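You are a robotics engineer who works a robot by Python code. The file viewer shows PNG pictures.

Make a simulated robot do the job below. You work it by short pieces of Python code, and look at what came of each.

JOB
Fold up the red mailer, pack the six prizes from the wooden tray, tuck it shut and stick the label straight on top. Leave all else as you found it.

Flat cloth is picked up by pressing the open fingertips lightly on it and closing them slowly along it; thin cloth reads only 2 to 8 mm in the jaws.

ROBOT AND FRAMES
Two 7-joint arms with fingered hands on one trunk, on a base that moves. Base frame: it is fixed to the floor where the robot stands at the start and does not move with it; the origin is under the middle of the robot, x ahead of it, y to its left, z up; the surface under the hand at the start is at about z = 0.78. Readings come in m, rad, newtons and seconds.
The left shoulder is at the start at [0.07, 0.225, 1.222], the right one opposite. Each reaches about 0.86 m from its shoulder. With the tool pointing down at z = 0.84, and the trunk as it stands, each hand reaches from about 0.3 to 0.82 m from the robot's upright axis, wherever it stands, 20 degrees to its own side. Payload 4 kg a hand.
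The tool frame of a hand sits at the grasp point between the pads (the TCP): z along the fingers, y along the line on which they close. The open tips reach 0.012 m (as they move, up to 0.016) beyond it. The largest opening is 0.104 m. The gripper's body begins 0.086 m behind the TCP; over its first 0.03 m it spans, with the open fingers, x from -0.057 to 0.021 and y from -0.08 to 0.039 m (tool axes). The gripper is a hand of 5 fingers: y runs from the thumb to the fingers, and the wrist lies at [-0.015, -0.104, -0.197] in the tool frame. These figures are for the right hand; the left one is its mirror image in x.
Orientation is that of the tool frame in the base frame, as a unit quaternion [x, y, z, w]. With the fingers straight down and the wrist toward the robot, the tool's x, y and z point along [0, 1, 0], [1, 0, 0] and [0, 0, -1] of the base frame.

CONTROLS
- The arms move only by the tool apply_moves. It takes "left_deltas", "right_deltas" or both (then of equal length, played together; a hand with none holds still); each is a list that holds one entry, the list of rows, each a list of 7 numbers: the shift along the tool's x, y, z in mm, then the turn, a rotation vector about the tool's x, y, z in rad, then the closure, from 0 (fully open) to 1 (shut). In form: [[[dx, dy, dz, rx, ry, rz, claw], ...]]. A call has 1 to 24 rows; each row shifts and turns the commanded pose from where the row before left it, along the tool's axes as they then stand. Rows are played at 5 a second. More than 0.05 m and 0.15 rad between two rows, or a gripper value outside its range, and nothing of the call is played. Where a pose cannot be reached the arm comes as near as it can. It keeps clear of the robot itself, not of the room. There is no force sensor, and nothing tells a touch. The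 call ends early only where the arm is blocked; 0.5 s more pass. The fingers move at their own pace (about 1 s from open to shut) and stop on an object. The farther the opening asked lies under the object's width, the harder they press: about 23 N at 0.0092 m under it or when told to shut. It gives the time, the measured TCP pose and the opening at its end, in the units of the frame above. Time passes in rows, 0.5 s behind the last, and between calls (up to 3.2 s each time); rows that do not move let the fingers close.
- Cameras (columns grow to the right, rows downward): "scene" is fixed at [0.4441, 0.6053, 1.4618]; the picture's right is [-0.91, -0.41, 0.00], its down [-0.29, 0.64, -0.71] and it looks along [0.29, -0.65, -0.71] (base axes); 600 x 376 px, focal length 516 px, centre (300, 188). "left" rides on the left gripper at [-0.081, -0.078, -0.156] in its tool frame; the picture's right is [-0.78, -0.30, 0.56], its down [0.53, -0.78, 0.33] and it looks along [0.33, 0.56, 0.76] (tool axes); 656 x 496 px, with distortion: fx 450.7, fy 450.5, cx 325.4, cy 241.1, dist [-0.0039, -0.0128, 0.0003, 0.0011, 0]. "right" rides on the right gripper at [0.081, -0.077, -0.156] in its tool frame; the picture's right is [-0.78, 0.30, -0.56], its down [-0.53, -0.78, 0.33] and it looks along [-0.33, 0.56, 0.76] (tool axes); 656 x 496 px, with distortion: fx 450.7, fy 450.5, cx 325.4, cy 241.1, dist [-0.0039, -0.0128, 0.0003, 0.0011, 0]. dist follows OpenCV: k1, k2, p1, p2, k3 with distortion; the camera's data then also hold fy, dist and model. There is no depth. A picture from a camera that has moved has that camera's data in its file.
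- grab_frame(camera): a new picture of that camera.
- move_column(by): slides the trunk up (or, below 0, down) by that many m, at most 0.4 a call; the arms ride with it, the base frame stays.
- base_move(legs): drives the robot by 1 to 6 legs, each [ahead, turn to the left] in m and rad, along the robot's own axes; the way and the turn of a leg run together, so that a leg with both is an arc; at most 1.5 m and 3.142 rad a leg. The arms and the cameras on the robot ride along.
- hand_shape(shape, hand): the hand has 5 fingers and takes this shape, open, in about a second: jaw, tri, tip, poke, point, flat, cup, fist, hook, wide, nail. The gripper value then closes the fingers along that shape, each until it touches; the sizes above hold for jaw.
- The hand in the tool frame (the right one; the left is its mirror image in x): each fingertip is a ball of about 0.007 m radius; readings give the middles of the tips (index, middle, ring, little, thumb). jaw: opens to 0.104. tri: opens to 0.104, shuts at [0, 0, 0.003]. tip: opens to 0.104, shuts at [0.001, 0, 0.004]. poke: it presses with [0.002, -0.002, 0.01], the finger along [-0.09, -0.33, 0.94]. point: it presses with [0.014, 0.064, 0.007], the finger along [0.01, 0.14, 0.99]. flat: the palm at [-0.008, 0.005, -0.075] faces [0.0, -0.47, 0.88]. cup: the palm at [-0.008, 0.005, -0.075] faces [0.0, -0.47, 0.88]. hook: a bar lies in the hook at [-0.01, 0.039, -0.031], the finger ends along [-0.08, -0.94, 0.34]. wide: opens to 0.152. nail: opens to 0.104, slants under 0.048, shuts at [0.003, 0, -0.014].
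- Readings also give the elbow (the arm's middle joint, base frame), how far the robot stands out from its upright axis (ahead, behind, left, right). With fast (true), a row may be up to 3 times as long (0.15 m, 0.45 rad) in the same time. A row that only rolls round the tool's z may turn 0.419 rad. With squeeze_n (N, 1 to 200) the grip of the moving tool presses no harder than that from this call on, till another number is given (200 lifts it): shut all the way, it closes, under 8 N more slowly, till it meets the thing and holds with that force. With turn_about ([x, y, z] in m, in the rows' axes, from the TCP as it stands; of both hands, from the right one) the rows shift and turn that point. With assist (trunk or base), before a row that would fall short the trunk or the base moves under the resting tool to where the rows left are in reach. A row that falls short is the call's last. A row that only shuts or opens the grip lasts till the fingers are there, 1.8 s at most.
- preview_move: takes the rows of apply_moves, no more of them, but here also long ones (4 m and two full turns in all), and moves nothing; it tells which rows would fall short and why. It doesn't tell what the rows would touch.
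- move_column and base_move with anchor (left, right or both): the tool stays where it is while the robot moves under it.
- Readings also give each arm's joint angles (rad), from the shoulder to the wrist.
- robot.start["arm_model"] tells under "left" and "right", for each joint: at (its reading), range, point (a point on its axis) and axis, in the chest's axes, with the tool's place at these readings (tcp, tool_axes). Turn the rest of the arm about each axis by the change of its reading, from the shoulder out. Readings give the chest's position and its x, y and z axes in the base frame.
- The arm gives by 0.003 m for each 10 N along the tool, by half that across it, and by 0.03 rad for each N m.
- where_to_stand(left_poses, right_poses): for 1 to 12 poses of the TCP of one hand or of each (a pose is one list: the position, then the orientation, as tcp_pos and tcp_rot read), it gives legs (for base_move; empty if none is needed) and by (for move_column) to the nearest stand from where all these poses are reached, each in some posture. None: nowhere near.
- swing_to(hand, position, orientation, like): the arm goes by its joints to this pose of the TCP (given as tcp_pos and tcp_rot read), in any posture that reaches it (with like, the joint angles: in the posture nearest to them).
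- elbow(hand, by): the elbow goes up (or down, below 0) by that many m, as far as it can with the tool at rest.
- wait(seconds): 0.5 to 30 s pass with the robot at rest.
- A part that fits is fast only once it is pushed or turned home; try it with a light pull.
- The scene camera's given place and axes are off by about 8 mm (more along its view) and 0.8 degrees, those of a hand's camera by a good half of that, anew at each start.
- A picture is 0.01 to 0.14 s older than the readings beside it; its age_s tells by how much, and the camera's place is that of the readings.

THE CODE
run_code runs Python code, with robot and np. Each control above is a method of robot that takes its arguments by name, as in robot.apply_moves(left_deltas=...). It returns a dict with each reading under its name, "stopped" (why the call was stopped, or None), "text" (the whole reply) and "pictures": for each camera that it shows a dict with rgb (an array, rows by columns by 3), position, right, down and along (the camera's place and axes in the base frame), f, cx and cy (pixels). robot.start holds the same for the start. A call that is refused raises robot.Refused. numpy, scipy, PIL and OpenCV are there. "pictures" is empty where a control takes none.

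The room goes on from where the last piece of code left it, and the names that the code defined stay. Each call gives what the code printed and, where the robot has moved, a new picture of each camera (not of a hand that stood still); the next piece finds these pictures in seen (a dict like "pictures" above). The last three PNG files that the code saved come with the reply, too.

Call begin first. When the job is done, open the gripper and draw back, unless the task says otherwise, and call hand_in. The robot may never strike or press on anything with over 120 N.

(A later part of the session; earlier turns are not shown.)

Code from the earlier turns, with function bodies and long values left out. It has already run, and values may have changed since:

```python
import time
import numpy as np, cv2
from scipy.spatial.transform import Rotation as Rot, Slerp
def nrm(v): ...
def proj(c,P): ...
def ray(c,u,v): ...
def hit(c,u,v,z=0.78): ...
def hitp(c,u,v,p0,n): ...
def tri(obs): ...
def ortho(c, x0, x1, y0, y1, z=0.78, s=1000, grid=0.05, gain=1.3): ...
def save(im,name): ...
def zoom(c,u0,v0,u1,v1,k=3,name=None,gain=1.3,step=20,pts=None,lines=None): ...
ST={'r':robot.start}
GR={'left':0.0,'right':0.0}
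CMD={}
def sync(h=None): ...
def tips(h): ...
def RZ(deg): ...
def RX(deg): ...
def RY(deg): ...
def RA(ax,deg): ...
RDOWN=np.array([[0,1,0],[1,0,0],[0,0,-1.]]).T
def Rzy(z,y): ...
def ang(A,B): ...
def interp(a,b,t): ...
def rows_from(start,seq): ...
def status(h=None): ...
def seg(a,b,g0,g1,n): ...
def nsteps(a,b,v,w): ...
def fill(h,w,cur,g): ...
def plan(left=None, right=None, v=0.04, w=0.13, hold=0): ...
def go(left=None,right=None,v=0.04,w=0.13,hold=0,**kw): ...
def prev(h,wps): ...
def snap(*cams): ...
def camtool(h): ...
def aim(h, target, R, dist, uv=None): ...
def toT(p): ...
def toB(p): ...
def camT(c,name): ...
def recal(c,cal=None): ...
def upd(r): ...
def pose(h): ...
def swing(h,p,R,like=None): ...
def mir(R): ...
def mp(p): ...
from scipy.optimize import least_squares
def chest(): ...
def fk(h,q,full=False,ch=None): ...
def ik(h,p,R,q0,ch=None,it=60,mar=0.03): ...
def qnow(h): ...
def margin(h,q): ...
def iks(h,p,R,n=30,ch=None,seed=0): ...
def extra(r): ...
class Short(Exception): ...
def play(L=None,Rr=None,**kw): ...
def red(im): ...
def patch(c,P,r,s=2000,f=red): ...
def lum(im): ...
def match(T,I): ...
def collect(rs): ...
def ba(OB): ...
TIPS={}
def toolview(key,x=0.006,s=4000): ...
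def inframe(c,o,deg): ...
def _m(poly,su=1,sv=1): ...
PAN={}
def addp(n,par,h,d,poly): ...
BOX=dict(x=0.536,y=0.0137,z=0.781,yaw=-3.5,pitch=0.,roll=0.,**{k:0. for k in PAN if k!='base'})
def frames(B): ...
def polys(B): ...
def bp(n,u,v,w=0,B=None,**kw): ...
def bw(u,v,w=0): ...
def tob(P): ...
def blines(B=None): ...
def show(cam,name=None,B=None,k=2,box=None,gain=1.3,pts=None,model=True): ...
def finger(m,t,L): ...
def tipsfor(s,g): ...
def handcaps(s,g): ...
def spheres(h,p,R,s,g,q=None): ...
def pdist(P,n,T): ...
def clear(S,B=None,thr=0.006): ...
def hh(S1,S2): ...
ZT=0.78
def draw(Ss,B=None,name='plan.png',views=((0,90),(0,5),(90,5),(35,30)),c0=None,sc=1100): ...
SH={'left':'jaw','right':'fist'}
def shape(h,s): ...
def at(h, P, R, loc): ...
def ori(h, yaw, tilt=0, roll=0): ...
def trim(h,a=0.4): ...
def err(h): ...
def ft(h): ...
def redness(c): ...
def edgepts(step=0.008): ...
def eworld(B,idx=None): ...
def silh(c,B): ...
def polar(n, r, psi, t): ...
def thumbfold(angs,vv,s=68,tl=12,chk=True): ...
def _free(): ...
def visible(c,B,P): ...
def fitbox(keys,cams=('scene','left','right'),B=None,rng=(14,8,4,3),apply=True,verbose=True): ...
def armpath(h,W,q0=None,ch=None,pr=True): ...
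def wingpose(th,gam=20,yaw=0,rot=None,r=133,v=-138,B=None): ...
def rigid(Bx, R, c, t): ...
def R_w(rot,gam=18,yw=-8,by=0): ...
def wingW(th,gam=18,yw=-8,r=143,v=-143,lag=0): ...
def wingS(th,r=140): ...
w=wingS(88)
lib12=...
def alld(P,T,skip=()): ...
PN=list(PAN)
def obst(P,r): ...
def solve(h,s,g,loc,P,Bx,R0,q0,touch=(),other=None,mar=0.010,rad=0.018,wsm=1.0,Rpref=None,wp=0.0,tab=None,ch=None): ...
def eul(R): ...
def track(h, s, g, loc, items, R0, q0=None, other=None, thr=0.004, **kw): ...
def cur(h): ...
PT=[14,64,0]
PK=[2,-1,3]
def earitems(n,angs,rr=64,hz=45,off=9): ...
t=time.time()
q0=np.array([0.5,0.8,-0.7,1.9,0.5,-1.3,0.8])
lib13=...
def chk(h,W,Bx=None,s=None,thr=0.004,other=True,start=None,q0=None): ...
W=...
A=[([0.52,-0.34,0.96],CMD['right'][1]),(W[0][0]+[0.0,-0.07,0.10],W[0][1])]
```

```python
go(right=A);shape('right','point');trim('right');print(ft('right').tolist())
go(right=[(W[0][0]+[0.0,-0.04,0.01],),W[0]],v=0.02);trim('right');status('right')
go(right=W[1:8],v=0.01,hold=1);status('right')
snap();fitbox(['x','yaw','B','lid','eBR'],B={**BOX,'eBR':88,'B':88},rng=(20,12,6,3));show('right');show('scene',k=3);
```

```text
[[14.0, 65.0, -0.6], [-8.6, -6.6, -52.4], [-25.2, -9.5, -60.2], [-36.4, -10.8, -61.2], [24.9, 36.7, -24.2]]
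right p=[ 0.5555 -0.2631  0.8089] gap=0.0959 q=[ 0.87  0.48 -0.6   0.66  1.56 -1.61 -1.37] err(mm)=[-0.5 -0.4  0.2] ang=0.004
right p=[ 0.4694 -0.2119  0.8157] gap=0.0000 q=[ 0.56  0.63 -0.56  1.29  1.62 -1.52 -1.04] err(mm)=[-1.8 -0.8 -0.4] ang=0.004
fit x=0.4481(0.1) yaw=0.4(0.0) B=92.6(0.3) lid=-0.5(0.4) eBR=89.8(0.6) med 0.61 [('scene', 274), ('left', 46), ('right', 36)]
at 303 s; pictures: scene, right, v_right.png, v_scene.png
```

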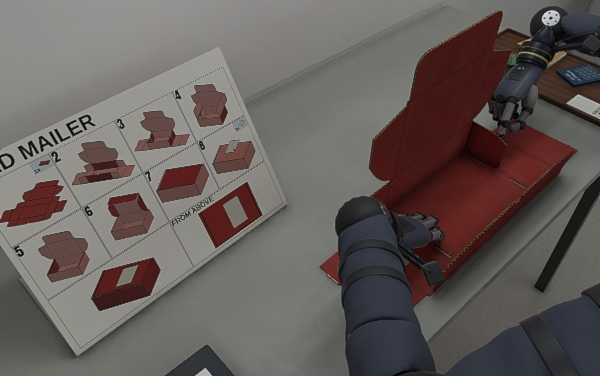

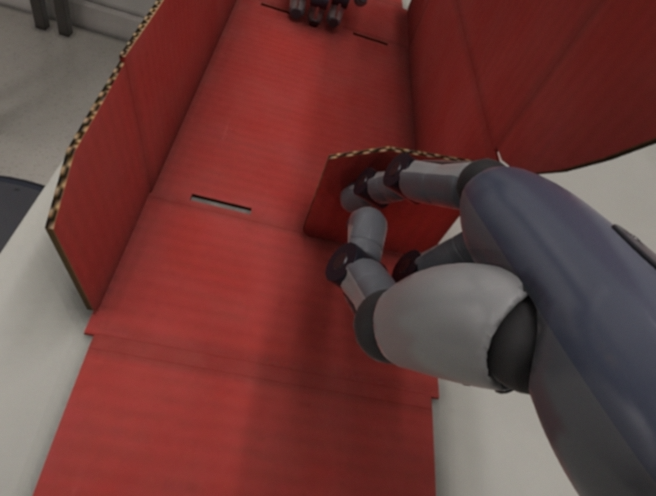

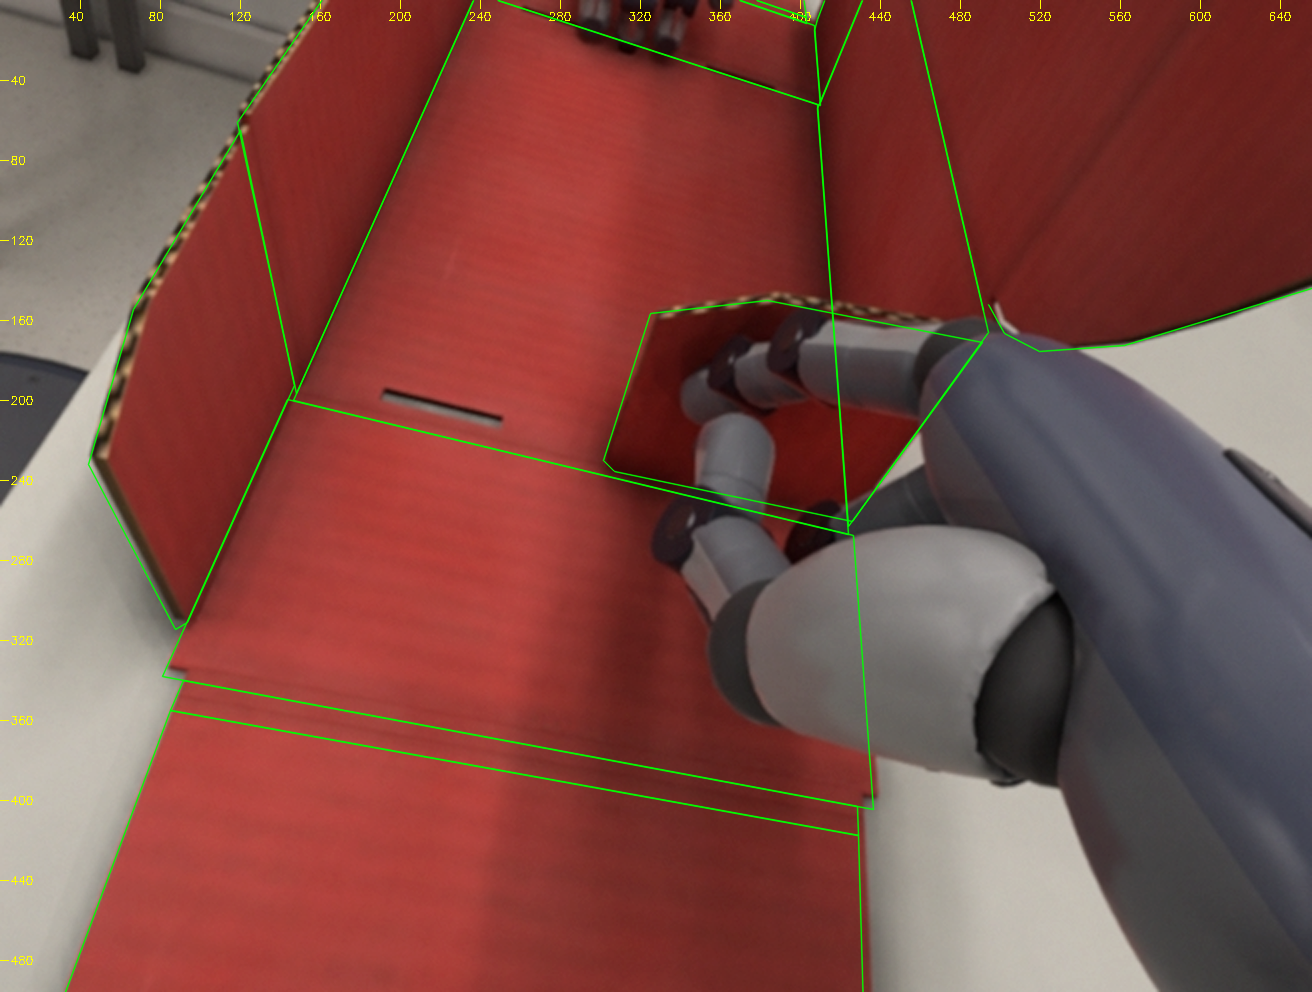

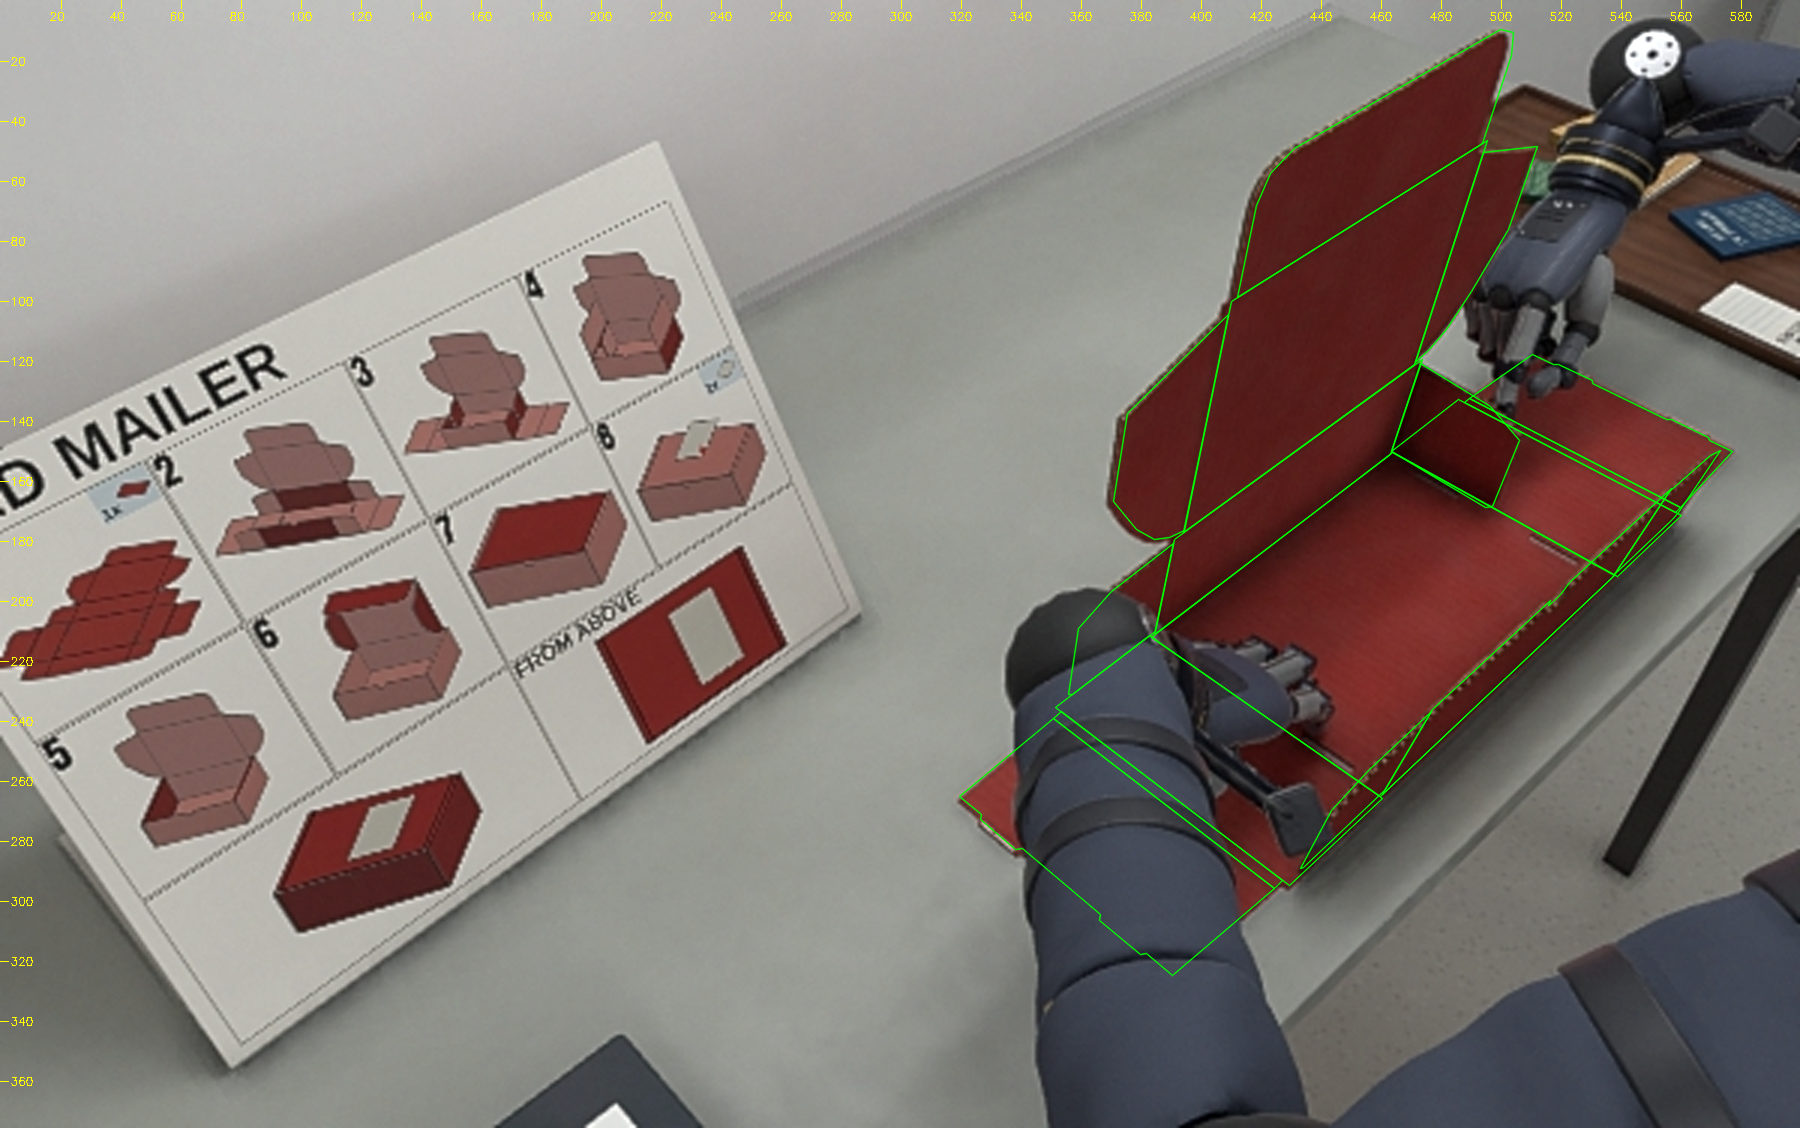

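```python
BOX.update(B=89,lid=0,eBR=0)
W2=track('right','point',0,PT,earitems('eBR',[98,108,118,128],hz=42),CMD['right'][1],other=cur('left'))
go(right=W2,v=0.01,hold=1);status('right')
snap();fitbox(['x','yaw','B','lid','eBR'],B={**BOX,'eBR':127},rng=(20,12,6,3))
go(right=W2[::-1][1:]+[W[7],W[6],W[5]],v=0.012,hold=1)
snap();fitbox(['x','yaw','B','lid','eBR'],B={**BOX,'eBR':88},rng=(20,12,6,3));show('right');
```

```text
98 (78, 7, 21) c=0 m=0.50 [ 0.5  0.6 -0.6  1.3  1.6 -1.5 -1. ]  [('eBR', 'f0', 1)] (225, 'f0', 'f1')
108 (79, 12, 24) c=0 m=0.47 [ 0.6  0.6 -0.6  1.2  1.7 -1.5 -1.1]  [('eBR', 'f0', 1)] (214, 'f0', 'f1')
118 (79, 19, 23) c=0 m=0.50 [ 0.5  0.5 -0.5  1.2  1.7 -1.5 -1.2]  [('eBR', 'f0', 1)] (203, 'f0', 'f1')
128 (77, 25, 21) c=0 m=0.53 [ 0.5  0.5 -0.5  1.1  1.8 -1.5 -1.3]  [('eBR', 'f0', 1)] (194, 'f0', 'f1')
right p=[ 0.4745 -0.1634  0.7924] gap=0.0962 q=[ 0.48  0.5  -0.46  1.11  1.78 -1.49 -1.32] err(mm)=[-1.6 -0.5  0.1] ang=0.003
fit x=0.448(0.1) yaw=0.3(0.0) B=90.1(0.2) lid=0.5(0.4) eBR=126.8(0.7) med 0.73 [('scene', 279), ('left', 47), ('right', 67)]
fit x=0.4485(0.1) yaw=0.6(0.0) B=89.1(0.2) lid=1.1(0.4) eBR=87.2(0.6) med 0.71 [('scene', 278), ('left', 45), ('right', 42)]
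at 308 s; pictures: scene, right, v_right.png
```

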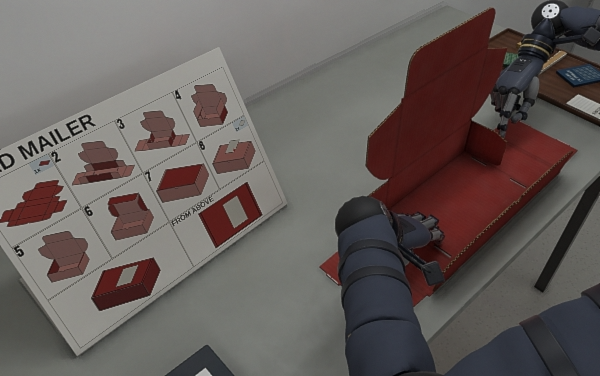

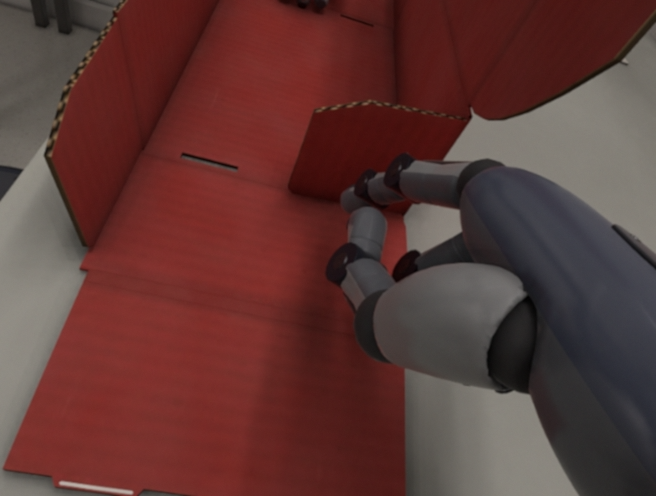

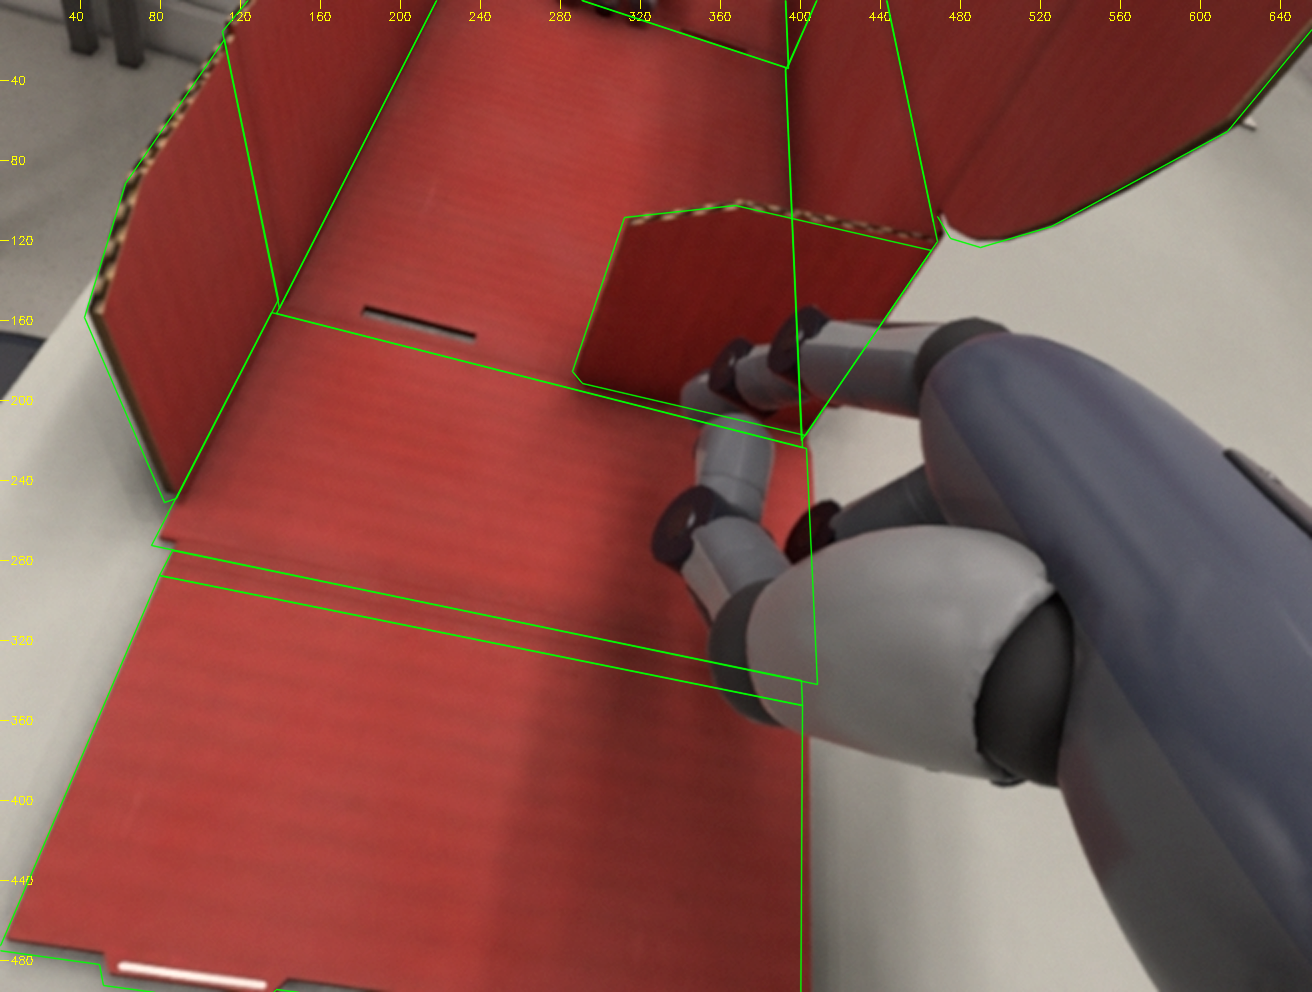

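```python
BOX.update(lid=0.5)
fitbox(['x','yaw','F','eFR'])
BOX['eFR']=0;BOX['F']=86
W=track('right','point',0,PT,earitems('eFR',[-16,0,15,30,45,60,75,90,102,115,128],hz=42),ori('right',65,12,0),np.array([0.4,0.6,-0.6,1.8,1.3,-1.3,-0.6]),other=cur('left'))
A=[(CMD['right'][0]+[-0.01,-0.05,0.03],),(W[0][0]+[0.02,-0.07,0.05],W[0][1]),(W[0][0]+[-0.005,-0.04,0.02],),W[0]]
chk('right',A);print(prev('right',A+W).split('\n')[0])
```

```text
fit x=0.4484(0.1) yaw=0.6(0.0) F=82.9(0.2) eFR=1.5(0.2) med 0.97 [('scene', 284), ('left', 37), ('right', 50)]
-16 (66, 12, 1) c=0 m=0.46 [-0.5  1.1 -0.1  2.1  1.7 -0.7 -1.1]  [] (296, 'f0', 'f0')
0 (63, 14, -4) c=0 m=0.46 [-0.5  1.1 -0.1  2.1  1.7 -0.6 -1.2]  [('eFR', 'f0', 1)] (297, 'f0', 'f0')
15 (63, 14, -4) c=0 m=0.49 [-0.4  1.1 -0.1  2.   1.7 -0.6 -1.1]  [('eFR', 'f0', 1)] (294, 'f0', 'f1')
30 (63, 14, -4) c=0 m=0.52 [-0.3  1.1 -0.2  2.   1.6 -0.7 -1.1]  [('eFR', 'f0', 1)] (287, 'f0', 'f1')
45 (63, 14, -4) c=0 m=0.54 [-0.2  1.  -0.2  2.   1.6 -0.7 -1. ]  [('eFR', 'f0', 1)] (276, 'f0', 'f1')
60 (63, 14, -4) c=0 m=0.55 [-0.2  1.  -0.3  2.   1.5 -0.7 -1. ]  [('eFR', 'f0', 1)] (264, 'f0', 'f1')
75 (63, 14, -4) c=0 m=0.55 [-0.1  1.  -0.3  2.   1.5 -0.7 -0.9]  [('eFR', 'f0', 1)] (249, 'f0', 'f1')
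90 (63, 14, -4) c=0 m=0.54 [-0.1  0.9 -0.4  2.   1.4 -0.7 -0.9]  [('eFR', 'f0', 1)] (232, 'f0', 'f1')
102 (63, 14, -4) c=0 m=0.53 [-0.   0.9 -0.4  2.   1.3 -0.7 -0.8]  [('eFR', 'f0', 1)] (219, 'f0', 'f1')
115 (63, 14, -4) c=0 m=0.51 [-0.   0.9 -0.4  2.   1.3 -0.8 -0.8]  [('eFR', 'f0', 1)] (205, 'f0', 'f1')
128 (63, 14, -4) c=0 m=0.48 [-0.   0.9 -0.4  2.   1.2 -0.8 -0.7]  [('eFR', 'f0', 1)] (192, 'f0', 'f1')
chk right margin 0.35 ikerr 0.000 {}
every row is in reach
at 308 s; pictures: scene
```

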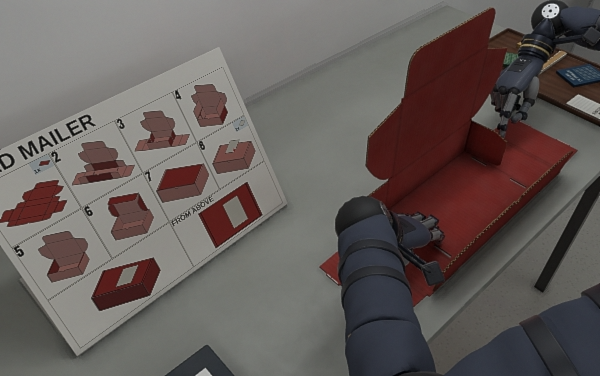

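```python
go(right=A,v=0.025);trim('right')
go(right=W[1:],v=0.01,hold=1);status('right')
snap();fitbox(['x','yaw','F','eFR'],B={**BOX,'eFR':127,'F':88},rng=(20,12,6,3));show('right','a.png')
go(right=W[5:-1][::-1],v=0.012,hold=1)
go(right=[(CMD['right'][0]+[0.03,-0.04,0.05],)],v=0.02,hold=1);trim('right')
snap();fitbox(['x','y','yaw','F','eFR','B','eBR','lid'],B={**BOX,'eFR':87},rng=(20,12,6,3));show('right');
```

```text
right p=[ 0.4043 -0.168   0.8113] gap=0.0000 q=[-0.08  0.78 -0.35  2.03  1.19 -0.83 -0.76] err(mm)=[-0.4 -0.1 -0.8] ang=0.003
fit x=0.4485(0.1) yaw=0.5(0.1) F=82.2(0.2) eFR=129.0(0.5) med 0.79 [('scene', 253), ('left', 46), ('right', 54)]
fit x=0.4481(0.1) y=-0.0137(0.1) yaw=0.6(0.0) F=81.7(0.2) eFR=83.9(0.6) B=88.3(0.3) eBR=85.0(0.3) lid=2.1(0.4) med 0.69 [('scene', 279), ('left', 40), ('right', 136)]
at 320 s; pictures: scene, right, a.png, v_right.png
```

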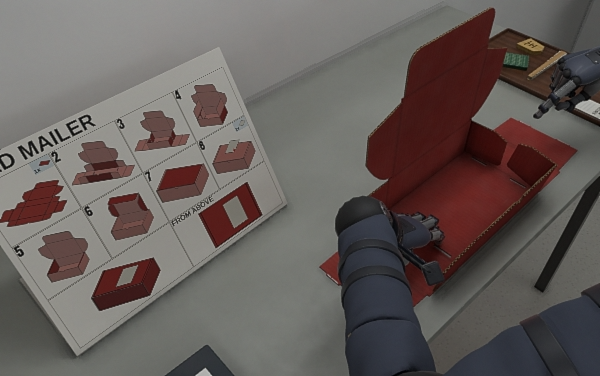

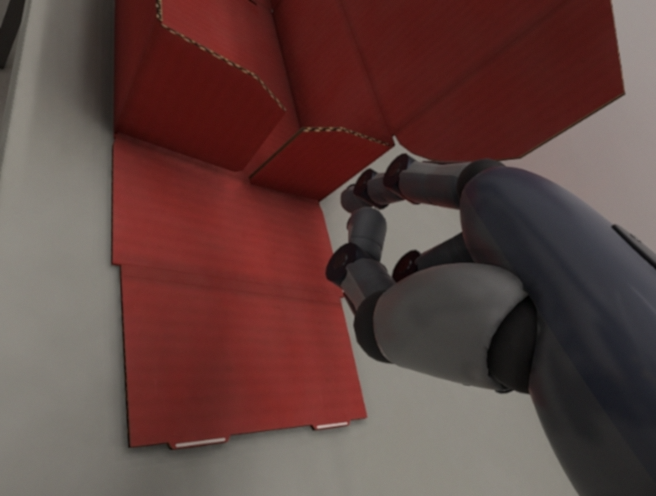

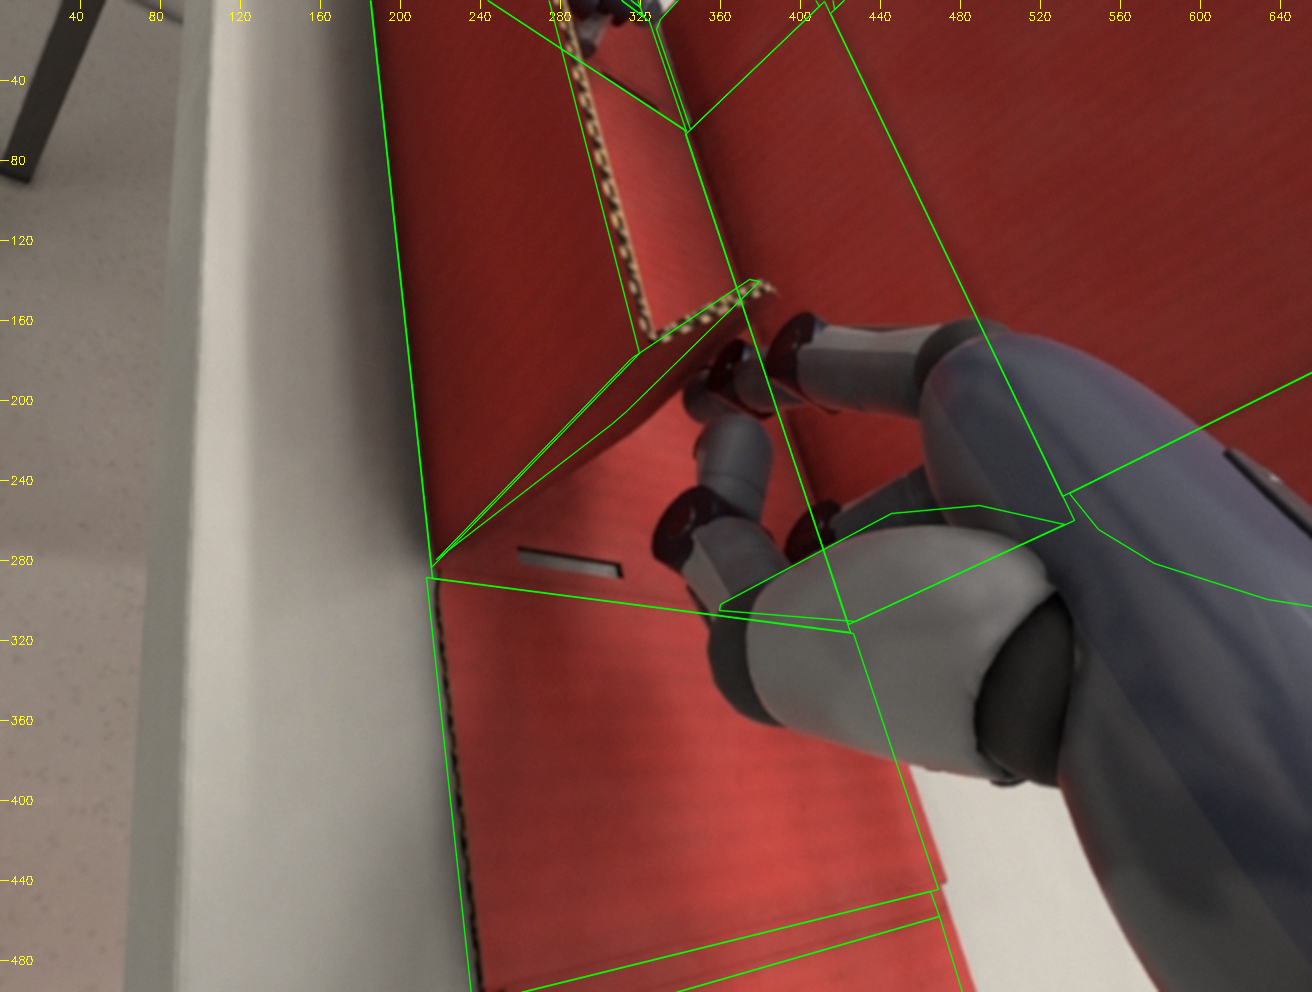

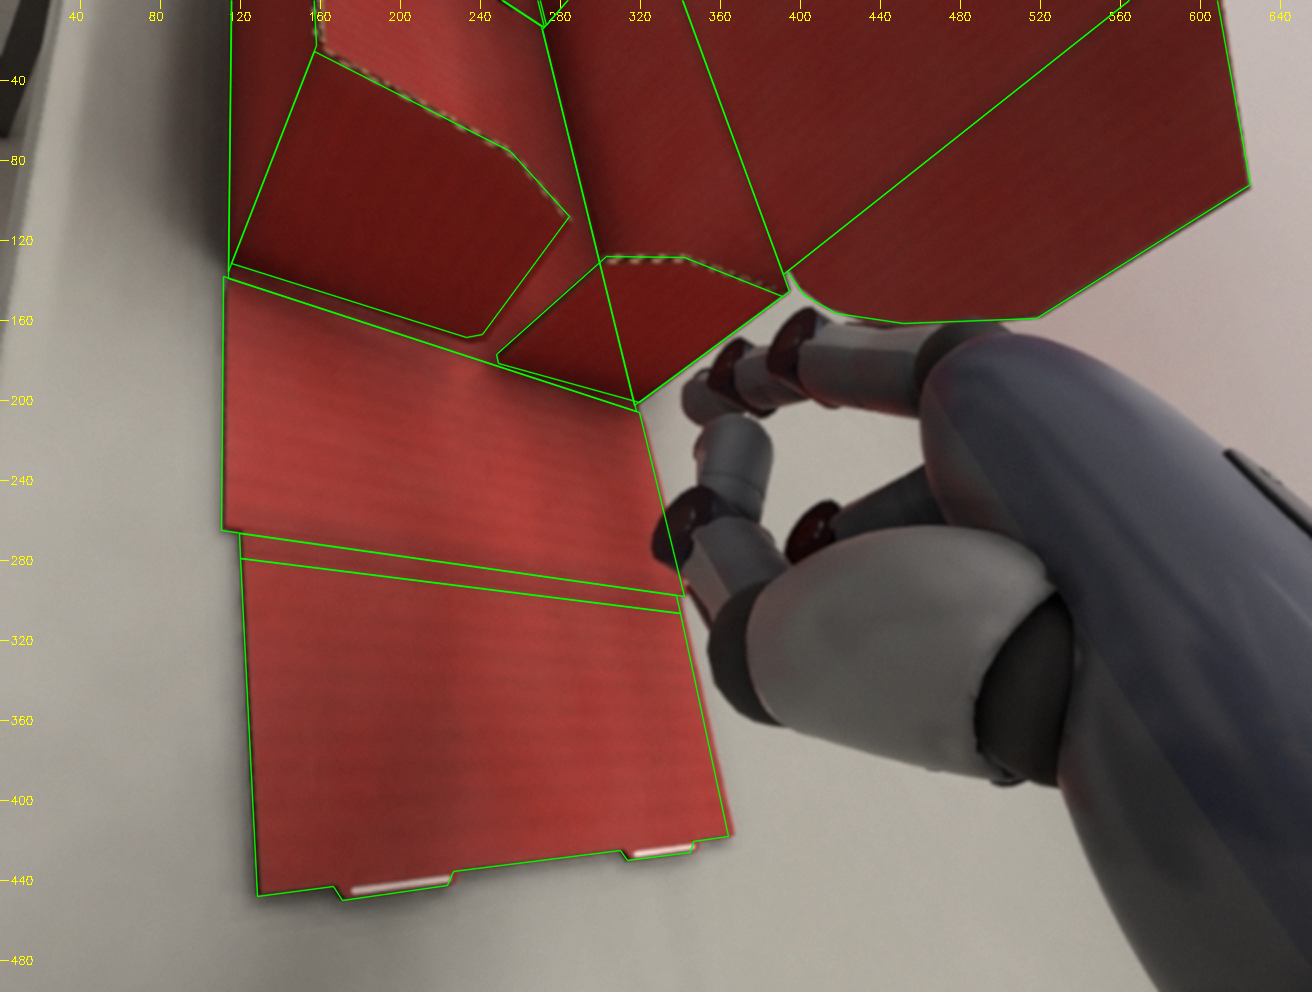

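```python
Rr=ori('right',90+BOX['yaw'],0.5);ph=bw(-15,-213,0)*[1,1,0]
go(right=[(ph+[0,-0.03,0.88],Rr)],v=0.03);shape('right','wide');go(right=[(None,None,0.12)],hold=1);trim('right');print(ft('right').tolist())
TIPS['wide',0.12]=np.array(ST['r']['right_fingertips'])
zc=0.7885+TIPS['wide',0.12][[0,1,4],2].max();print(zc)
chk('right',[(ph+[0,0,0.81],),(ph+[0,0,zc],)])
go(right=[(ph+[0,0,0.81],)],v=0.02);trim('right');go(right=[(ph+[0,0,zc-0.007],)],v=0.007,hold=1);status('right');print(tob(tips('right')))
go(left=[(CMD['left'][0]+[0,0,0.02],)],v=0.01);go(left=[(CMD['left'][0]+[0.02,0.10,0.08],)],v=0.03);shape('left','point');trim('left')
snap();fitbox(['x','y','yaw','F','B','lid','eFL','eBL']);show('left');
BOX.update(eFL=0,eBL=0)
WL=track('left','point',0,PT,earitems('eBL',[-12,0,15,30,45,60,75,90,102,115,129],hz=42),ori('left',-78,7,-20),np.array([0.9,0.6,-0.7,0.8,1.7,-1.5,-1.4]),other=cur('right'))
A=[(WL[0][0]+[-0.01,0.06,0.06],WL[0][1]),(WL[0][0]+[0,0.04,0.01],),WL[0]];chk('left',A);print(prev('left',A+WL).split('\n')[0])
```

```text
[[6.1, 73.9, -7.2], [-11.6, 74.1, -5.8], [-27.4, 75.0, -8.9], [-43.1, 70.1, -30.6], [-0.2, -74.9, -6.9]]
0.7827
chk right margin 0.60 ikerr 0.000 {'eFR': (-2, 'f1', '6/6'), 'eBR': (1, 'f2', '4/6'), 'SR': (0, 'f1', '6/6'), 'IR': (-1, 'th', '6/6'), 'room': (1, 'th', '6/6')}
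right p=[ 0.438  -0.2255  0.7816] gap=0.1340 q=[ 0.35  0.77 -0.56  1.62  1.45 -1.29 -1.25] err(mm)=[2.6 1.4 5.9] ang=0.015
[[ -18.1161 -137.8872    9.1025]
 [  -0.7039 -137.4712    8.294 ]
 [  15.3698 -137.0158   11.1729]
 [  30.8115 -142.4075   32.9415]
 [ -13.973  -286.9053    7.2965]]
fit x=0.4479(0.1) y=-0.0133(0.2) yaw=0.8(0.0) F=86.1(0.3) B=87.2(0.4) lid=3.5(0.6) eFL=1.6(0.3) eBL=3.3(1.5) med 0.7 [('scene', 260), ('left', 29), ('right', 51)]
-12 (-78, 7, -19) c=0 m=0.48 [ 0.8  0.5 -0.7  0.8  1.7 -1.5 -1.3]  [] (321, 'f0', 'f2')
0 (-78, 7, -19) c=0 m=0.49 [ 0.8  0.6 -0.7  0.9  1.7 -1.5 -1.3]  [('eBL', 'f0', 1)] (321, 'f0', 'f2')
15 (-78, 7, -19) c=0 m=0.51 [ 0.7  0.6 -0.7  1.   1.7 -1.5 -1.2]  [('eBL', 'f0', 1)] (318, 'f0', 'f2')
30 (-78, 7, -19) c=0 m=0.54 [ 0.7  0.7 -0.7  1.1  1.7 -1.5 -1.2]  [('eBL', 'f0', 1)] (311, 'f0', 'f1')
45 (-78, 7, -19) c=0 m=0.57 [ 0.6  0.7 -0.7  1.2  1.7 -1.4 -1.1]  [('eBL', 'f0', 1)] (300, 'f0', 'f1')
60 (-78, 7, -19) c=0 m=0.60 [ 0.6  0.7 -0.7  1.3  1.7 -1.4 -1.1]  [('eBL', 'f0', 1)] (287, 'f0', 'f1')
75 (-78, 7, -19) c=0 m=0.63 [ 0.6  0.7 -0.7  1.3  1.7 -1.4 -1. ]  [('eBL', 'f0', 1)] (271, 'f0', 'f1')
90 (-78, 7, -19) c=0 m=0.65 [ 0.6  0.7 -0.7  1.4  1.7 -1.4 -1. ]  [('eBL', 'f0', 1)] (255, 'f0', 'f1')
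102 (-76, 9, -20) c=0 m=0.70 [ 0.5  0.7 -0.7  1.4  1.7 -1.3 -1. ]  [('eBL', 'f0', 1)] (241, 'f0', 'f1')
115 (-71, 13, -21) c=0 m=0.78 [ 0.5  0.7 -0.7  1.4  1.7 -1.2 -1. ]  [('eBL', 'f0', 1)] (227, 'f0', 'f1')
129 (-57, 7, -22) c=1 m=0.86 [ 0.4  0.8 -0.7  1.7  1.6 -1.  -0.5]  [('eBL', 'f0', 1)] (214, 'f0', 'f1')
chk left margin 0.48 ikerr 0.000 {}
every row is in reach
at 331 s; pictures: scene, right, left, v_left.png
```

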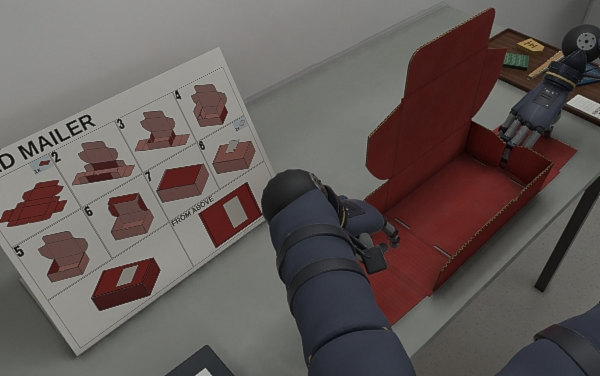

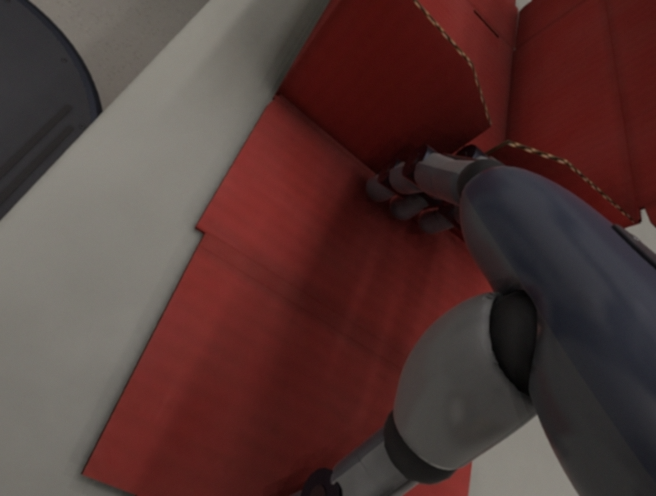

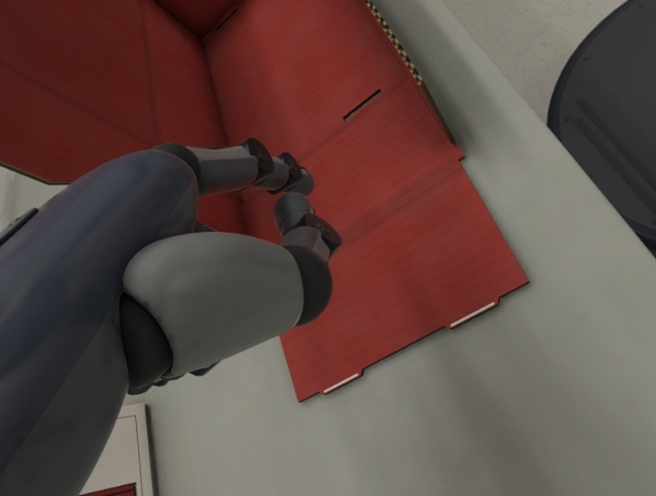

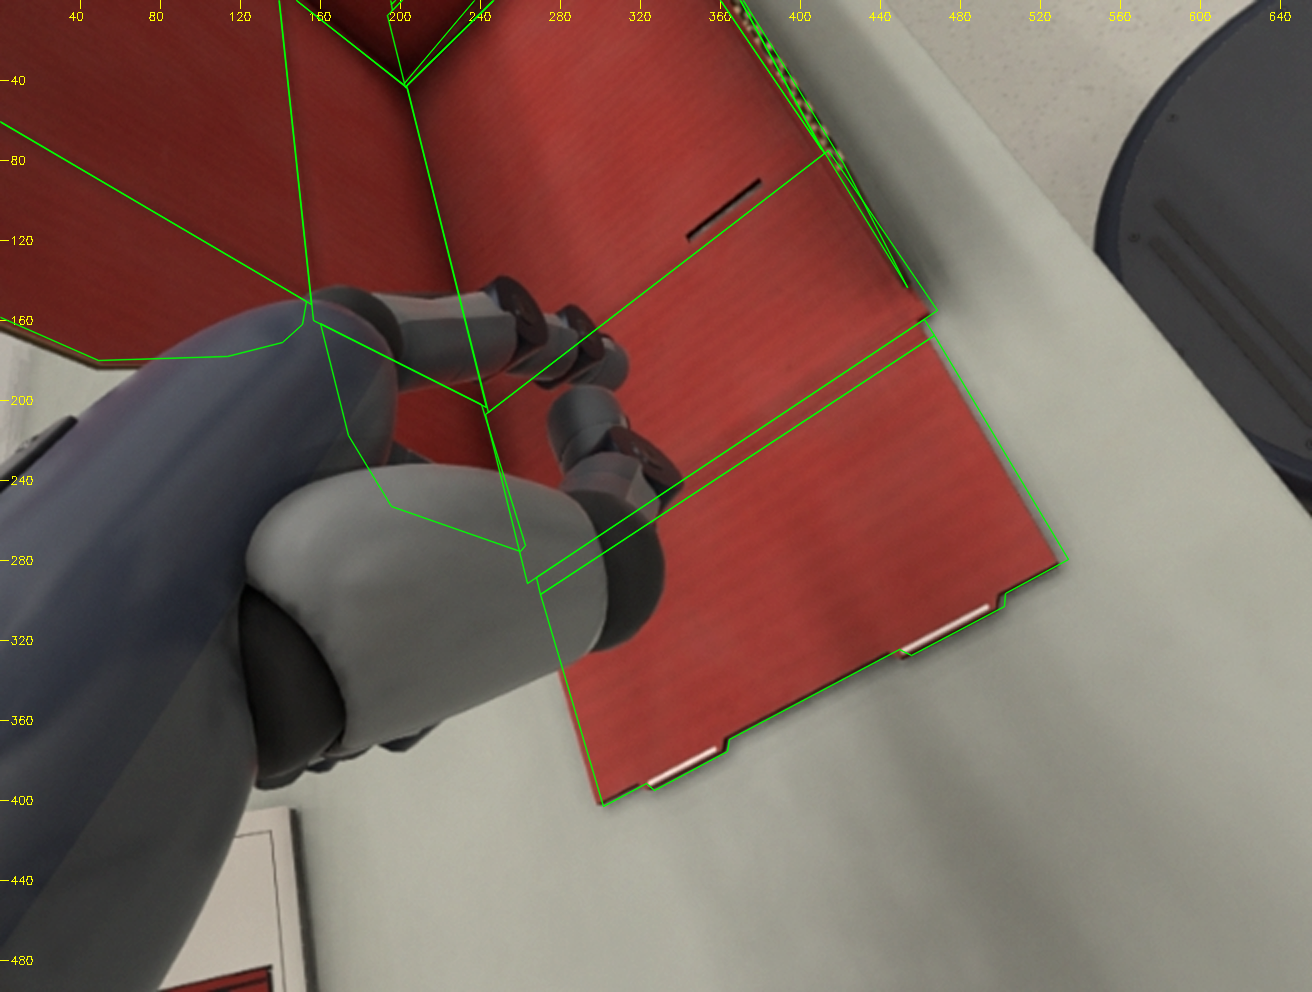

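```python
go(left=A,v=0.025);trim('left')
go(left=WL[1:],v=0.01,hold=1);status('left')
snap();fitbox(['x','yaw','B','lid','eBL'],B={**BOX,'eBL':128,'B':90},rng=(20,12,6,3));show('left','a.png')
go(left=WL[5:-1][::-1],v=0.012,hold=1)
go(left=[(CMD['left'][0]+[-0.02,0.04,0.04],)],v=0.02,hold=1);trim('left')
snap();fitbox(['x','y','yaw','F','B','eBL','lid'],B={**BOX,'eBL':87},rng=(20,12,6,3));show('left');
WL=track('left','point',0,PT,earitems('eFL',[-16,0,15,30,45,60,75,90,102,115,130],hz=42),ori('left',-63,14,4),np.array([0.,0.9,-0.4,2,1.4,-0.8,-0.9]),other=cur('right'))
A=[(WL[0][0]+[0.02,0.07,0.05],WL[0][1]),(WL[0][0]+[-0.005,0.04,0.02],),WL[0]];chk('left',A);print(prev('left',A+WL).split('\n')[0])
```

```text
left p=[0.4521 0.1363 0.814 ] gap=0.0959 q=[ 0.69  0.9  -1.14  1.66  1.78 -0.78 -0.57] err(mm)=[0.2 0.2 0.7] ang=0.005
fit x=0.4448(0.1) yaw=1.3(0.0) B=88.4(0.5) lid=1.6(0.7) eBL=127.6(0.8) med 0.59 [('scene', 256), ('left', 9), ('right', 51)]
fit x=0.4459(0.1) y=-0.0125(0.1) yaw=1.0(0.0) F=87.3(0.2) B=88.3(0.5) eBL=88.1(0.7) lid=1.3(0.7) med 0.93 [('scene', 295), ('left', 71), ('right', 46)]
-16 (-63, 13, 4) c=0 m=0.34 [-0.6  1.2 -0.2  2.2  1.5 -0.5 -0.9]  [] (321, 'f0', 'f0')
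0 (-63, 13, 5) c=0 m=0.38 [-0.5  1.1 -0.2  2.1  1.5 -0.5 -1. ]  [('eFL', 'f0', 1)] (321, 'f0', 'f0')
15 (-63, 13, 5) c=0 m=0.41 [-0.4  1.1 -0.2  2.1  1.5 -0.5 -1. ]  [('eFL', 'f0', 1)] (317, 'f0', 'f1')
30 (-63, 14, 5) c=0 m=0.44 [-0.3  1.1 -0.3  2.1  1.5 -0.6 -0.9]  [('eFL', 'f0', 1)] (310, 'f0', 'f1')
45 (-63, 14, 5) c=0 m=0.47 [-0.2  1.  -0.3  2.   1.4 -0.6 -0.9]  [('eFL', 'f0', 1)] (299, 'f0', 'f1')
60 (-63, 14, 5) c=0 m=0.48 [-0.2  1.  -0.3  2.   1.4 -0.7 -0.8]  [('eFL', 'f0', 1)] (286, 'f0', 'f1')
75 (-63, 14, 5) c=0 m=0.49 [-0.1  1.  -0.4  2.   1.3 -0.7 -0.8]  [('eFL', 'f0', 1)] (271, 'f0', 'f1')
90 (-63, 14, 5) c=0 m=0.48 [-0.1  0.9 -0.4  2.   1.2 -0.7 -0.7]  [('eFL', 'f0', 1)] (254, 'f0', 'f1')
102 (-63, 14, 5) c=0 m=0.47 [-0.   0.9 -0.4  2.   1.2 -0.7 -0.7]  [('eFL', 'f0', 1)] (241, 'f0', 'f1')
115 (-63, 14, 5) c=0 m=0.46 [-0.   0.8 -0.5  2.1  1.1 -0.8 -0.6]  [('eFL', 'f0', 1)] (227, 'f0', 'f1')
130 (-63, 14, 5) c=0 m=0.43 [-0.   0.8 -0.5  2.1  1.  -0.8 -0.6]  [('eFL', 'f0', 1)] (212, 'f0', 'f1')
chk left margin 0.13 ikerr 0.000 {}
every row is in reach
at 342 s; pictures: scene, left, a.png, v_left.png
```

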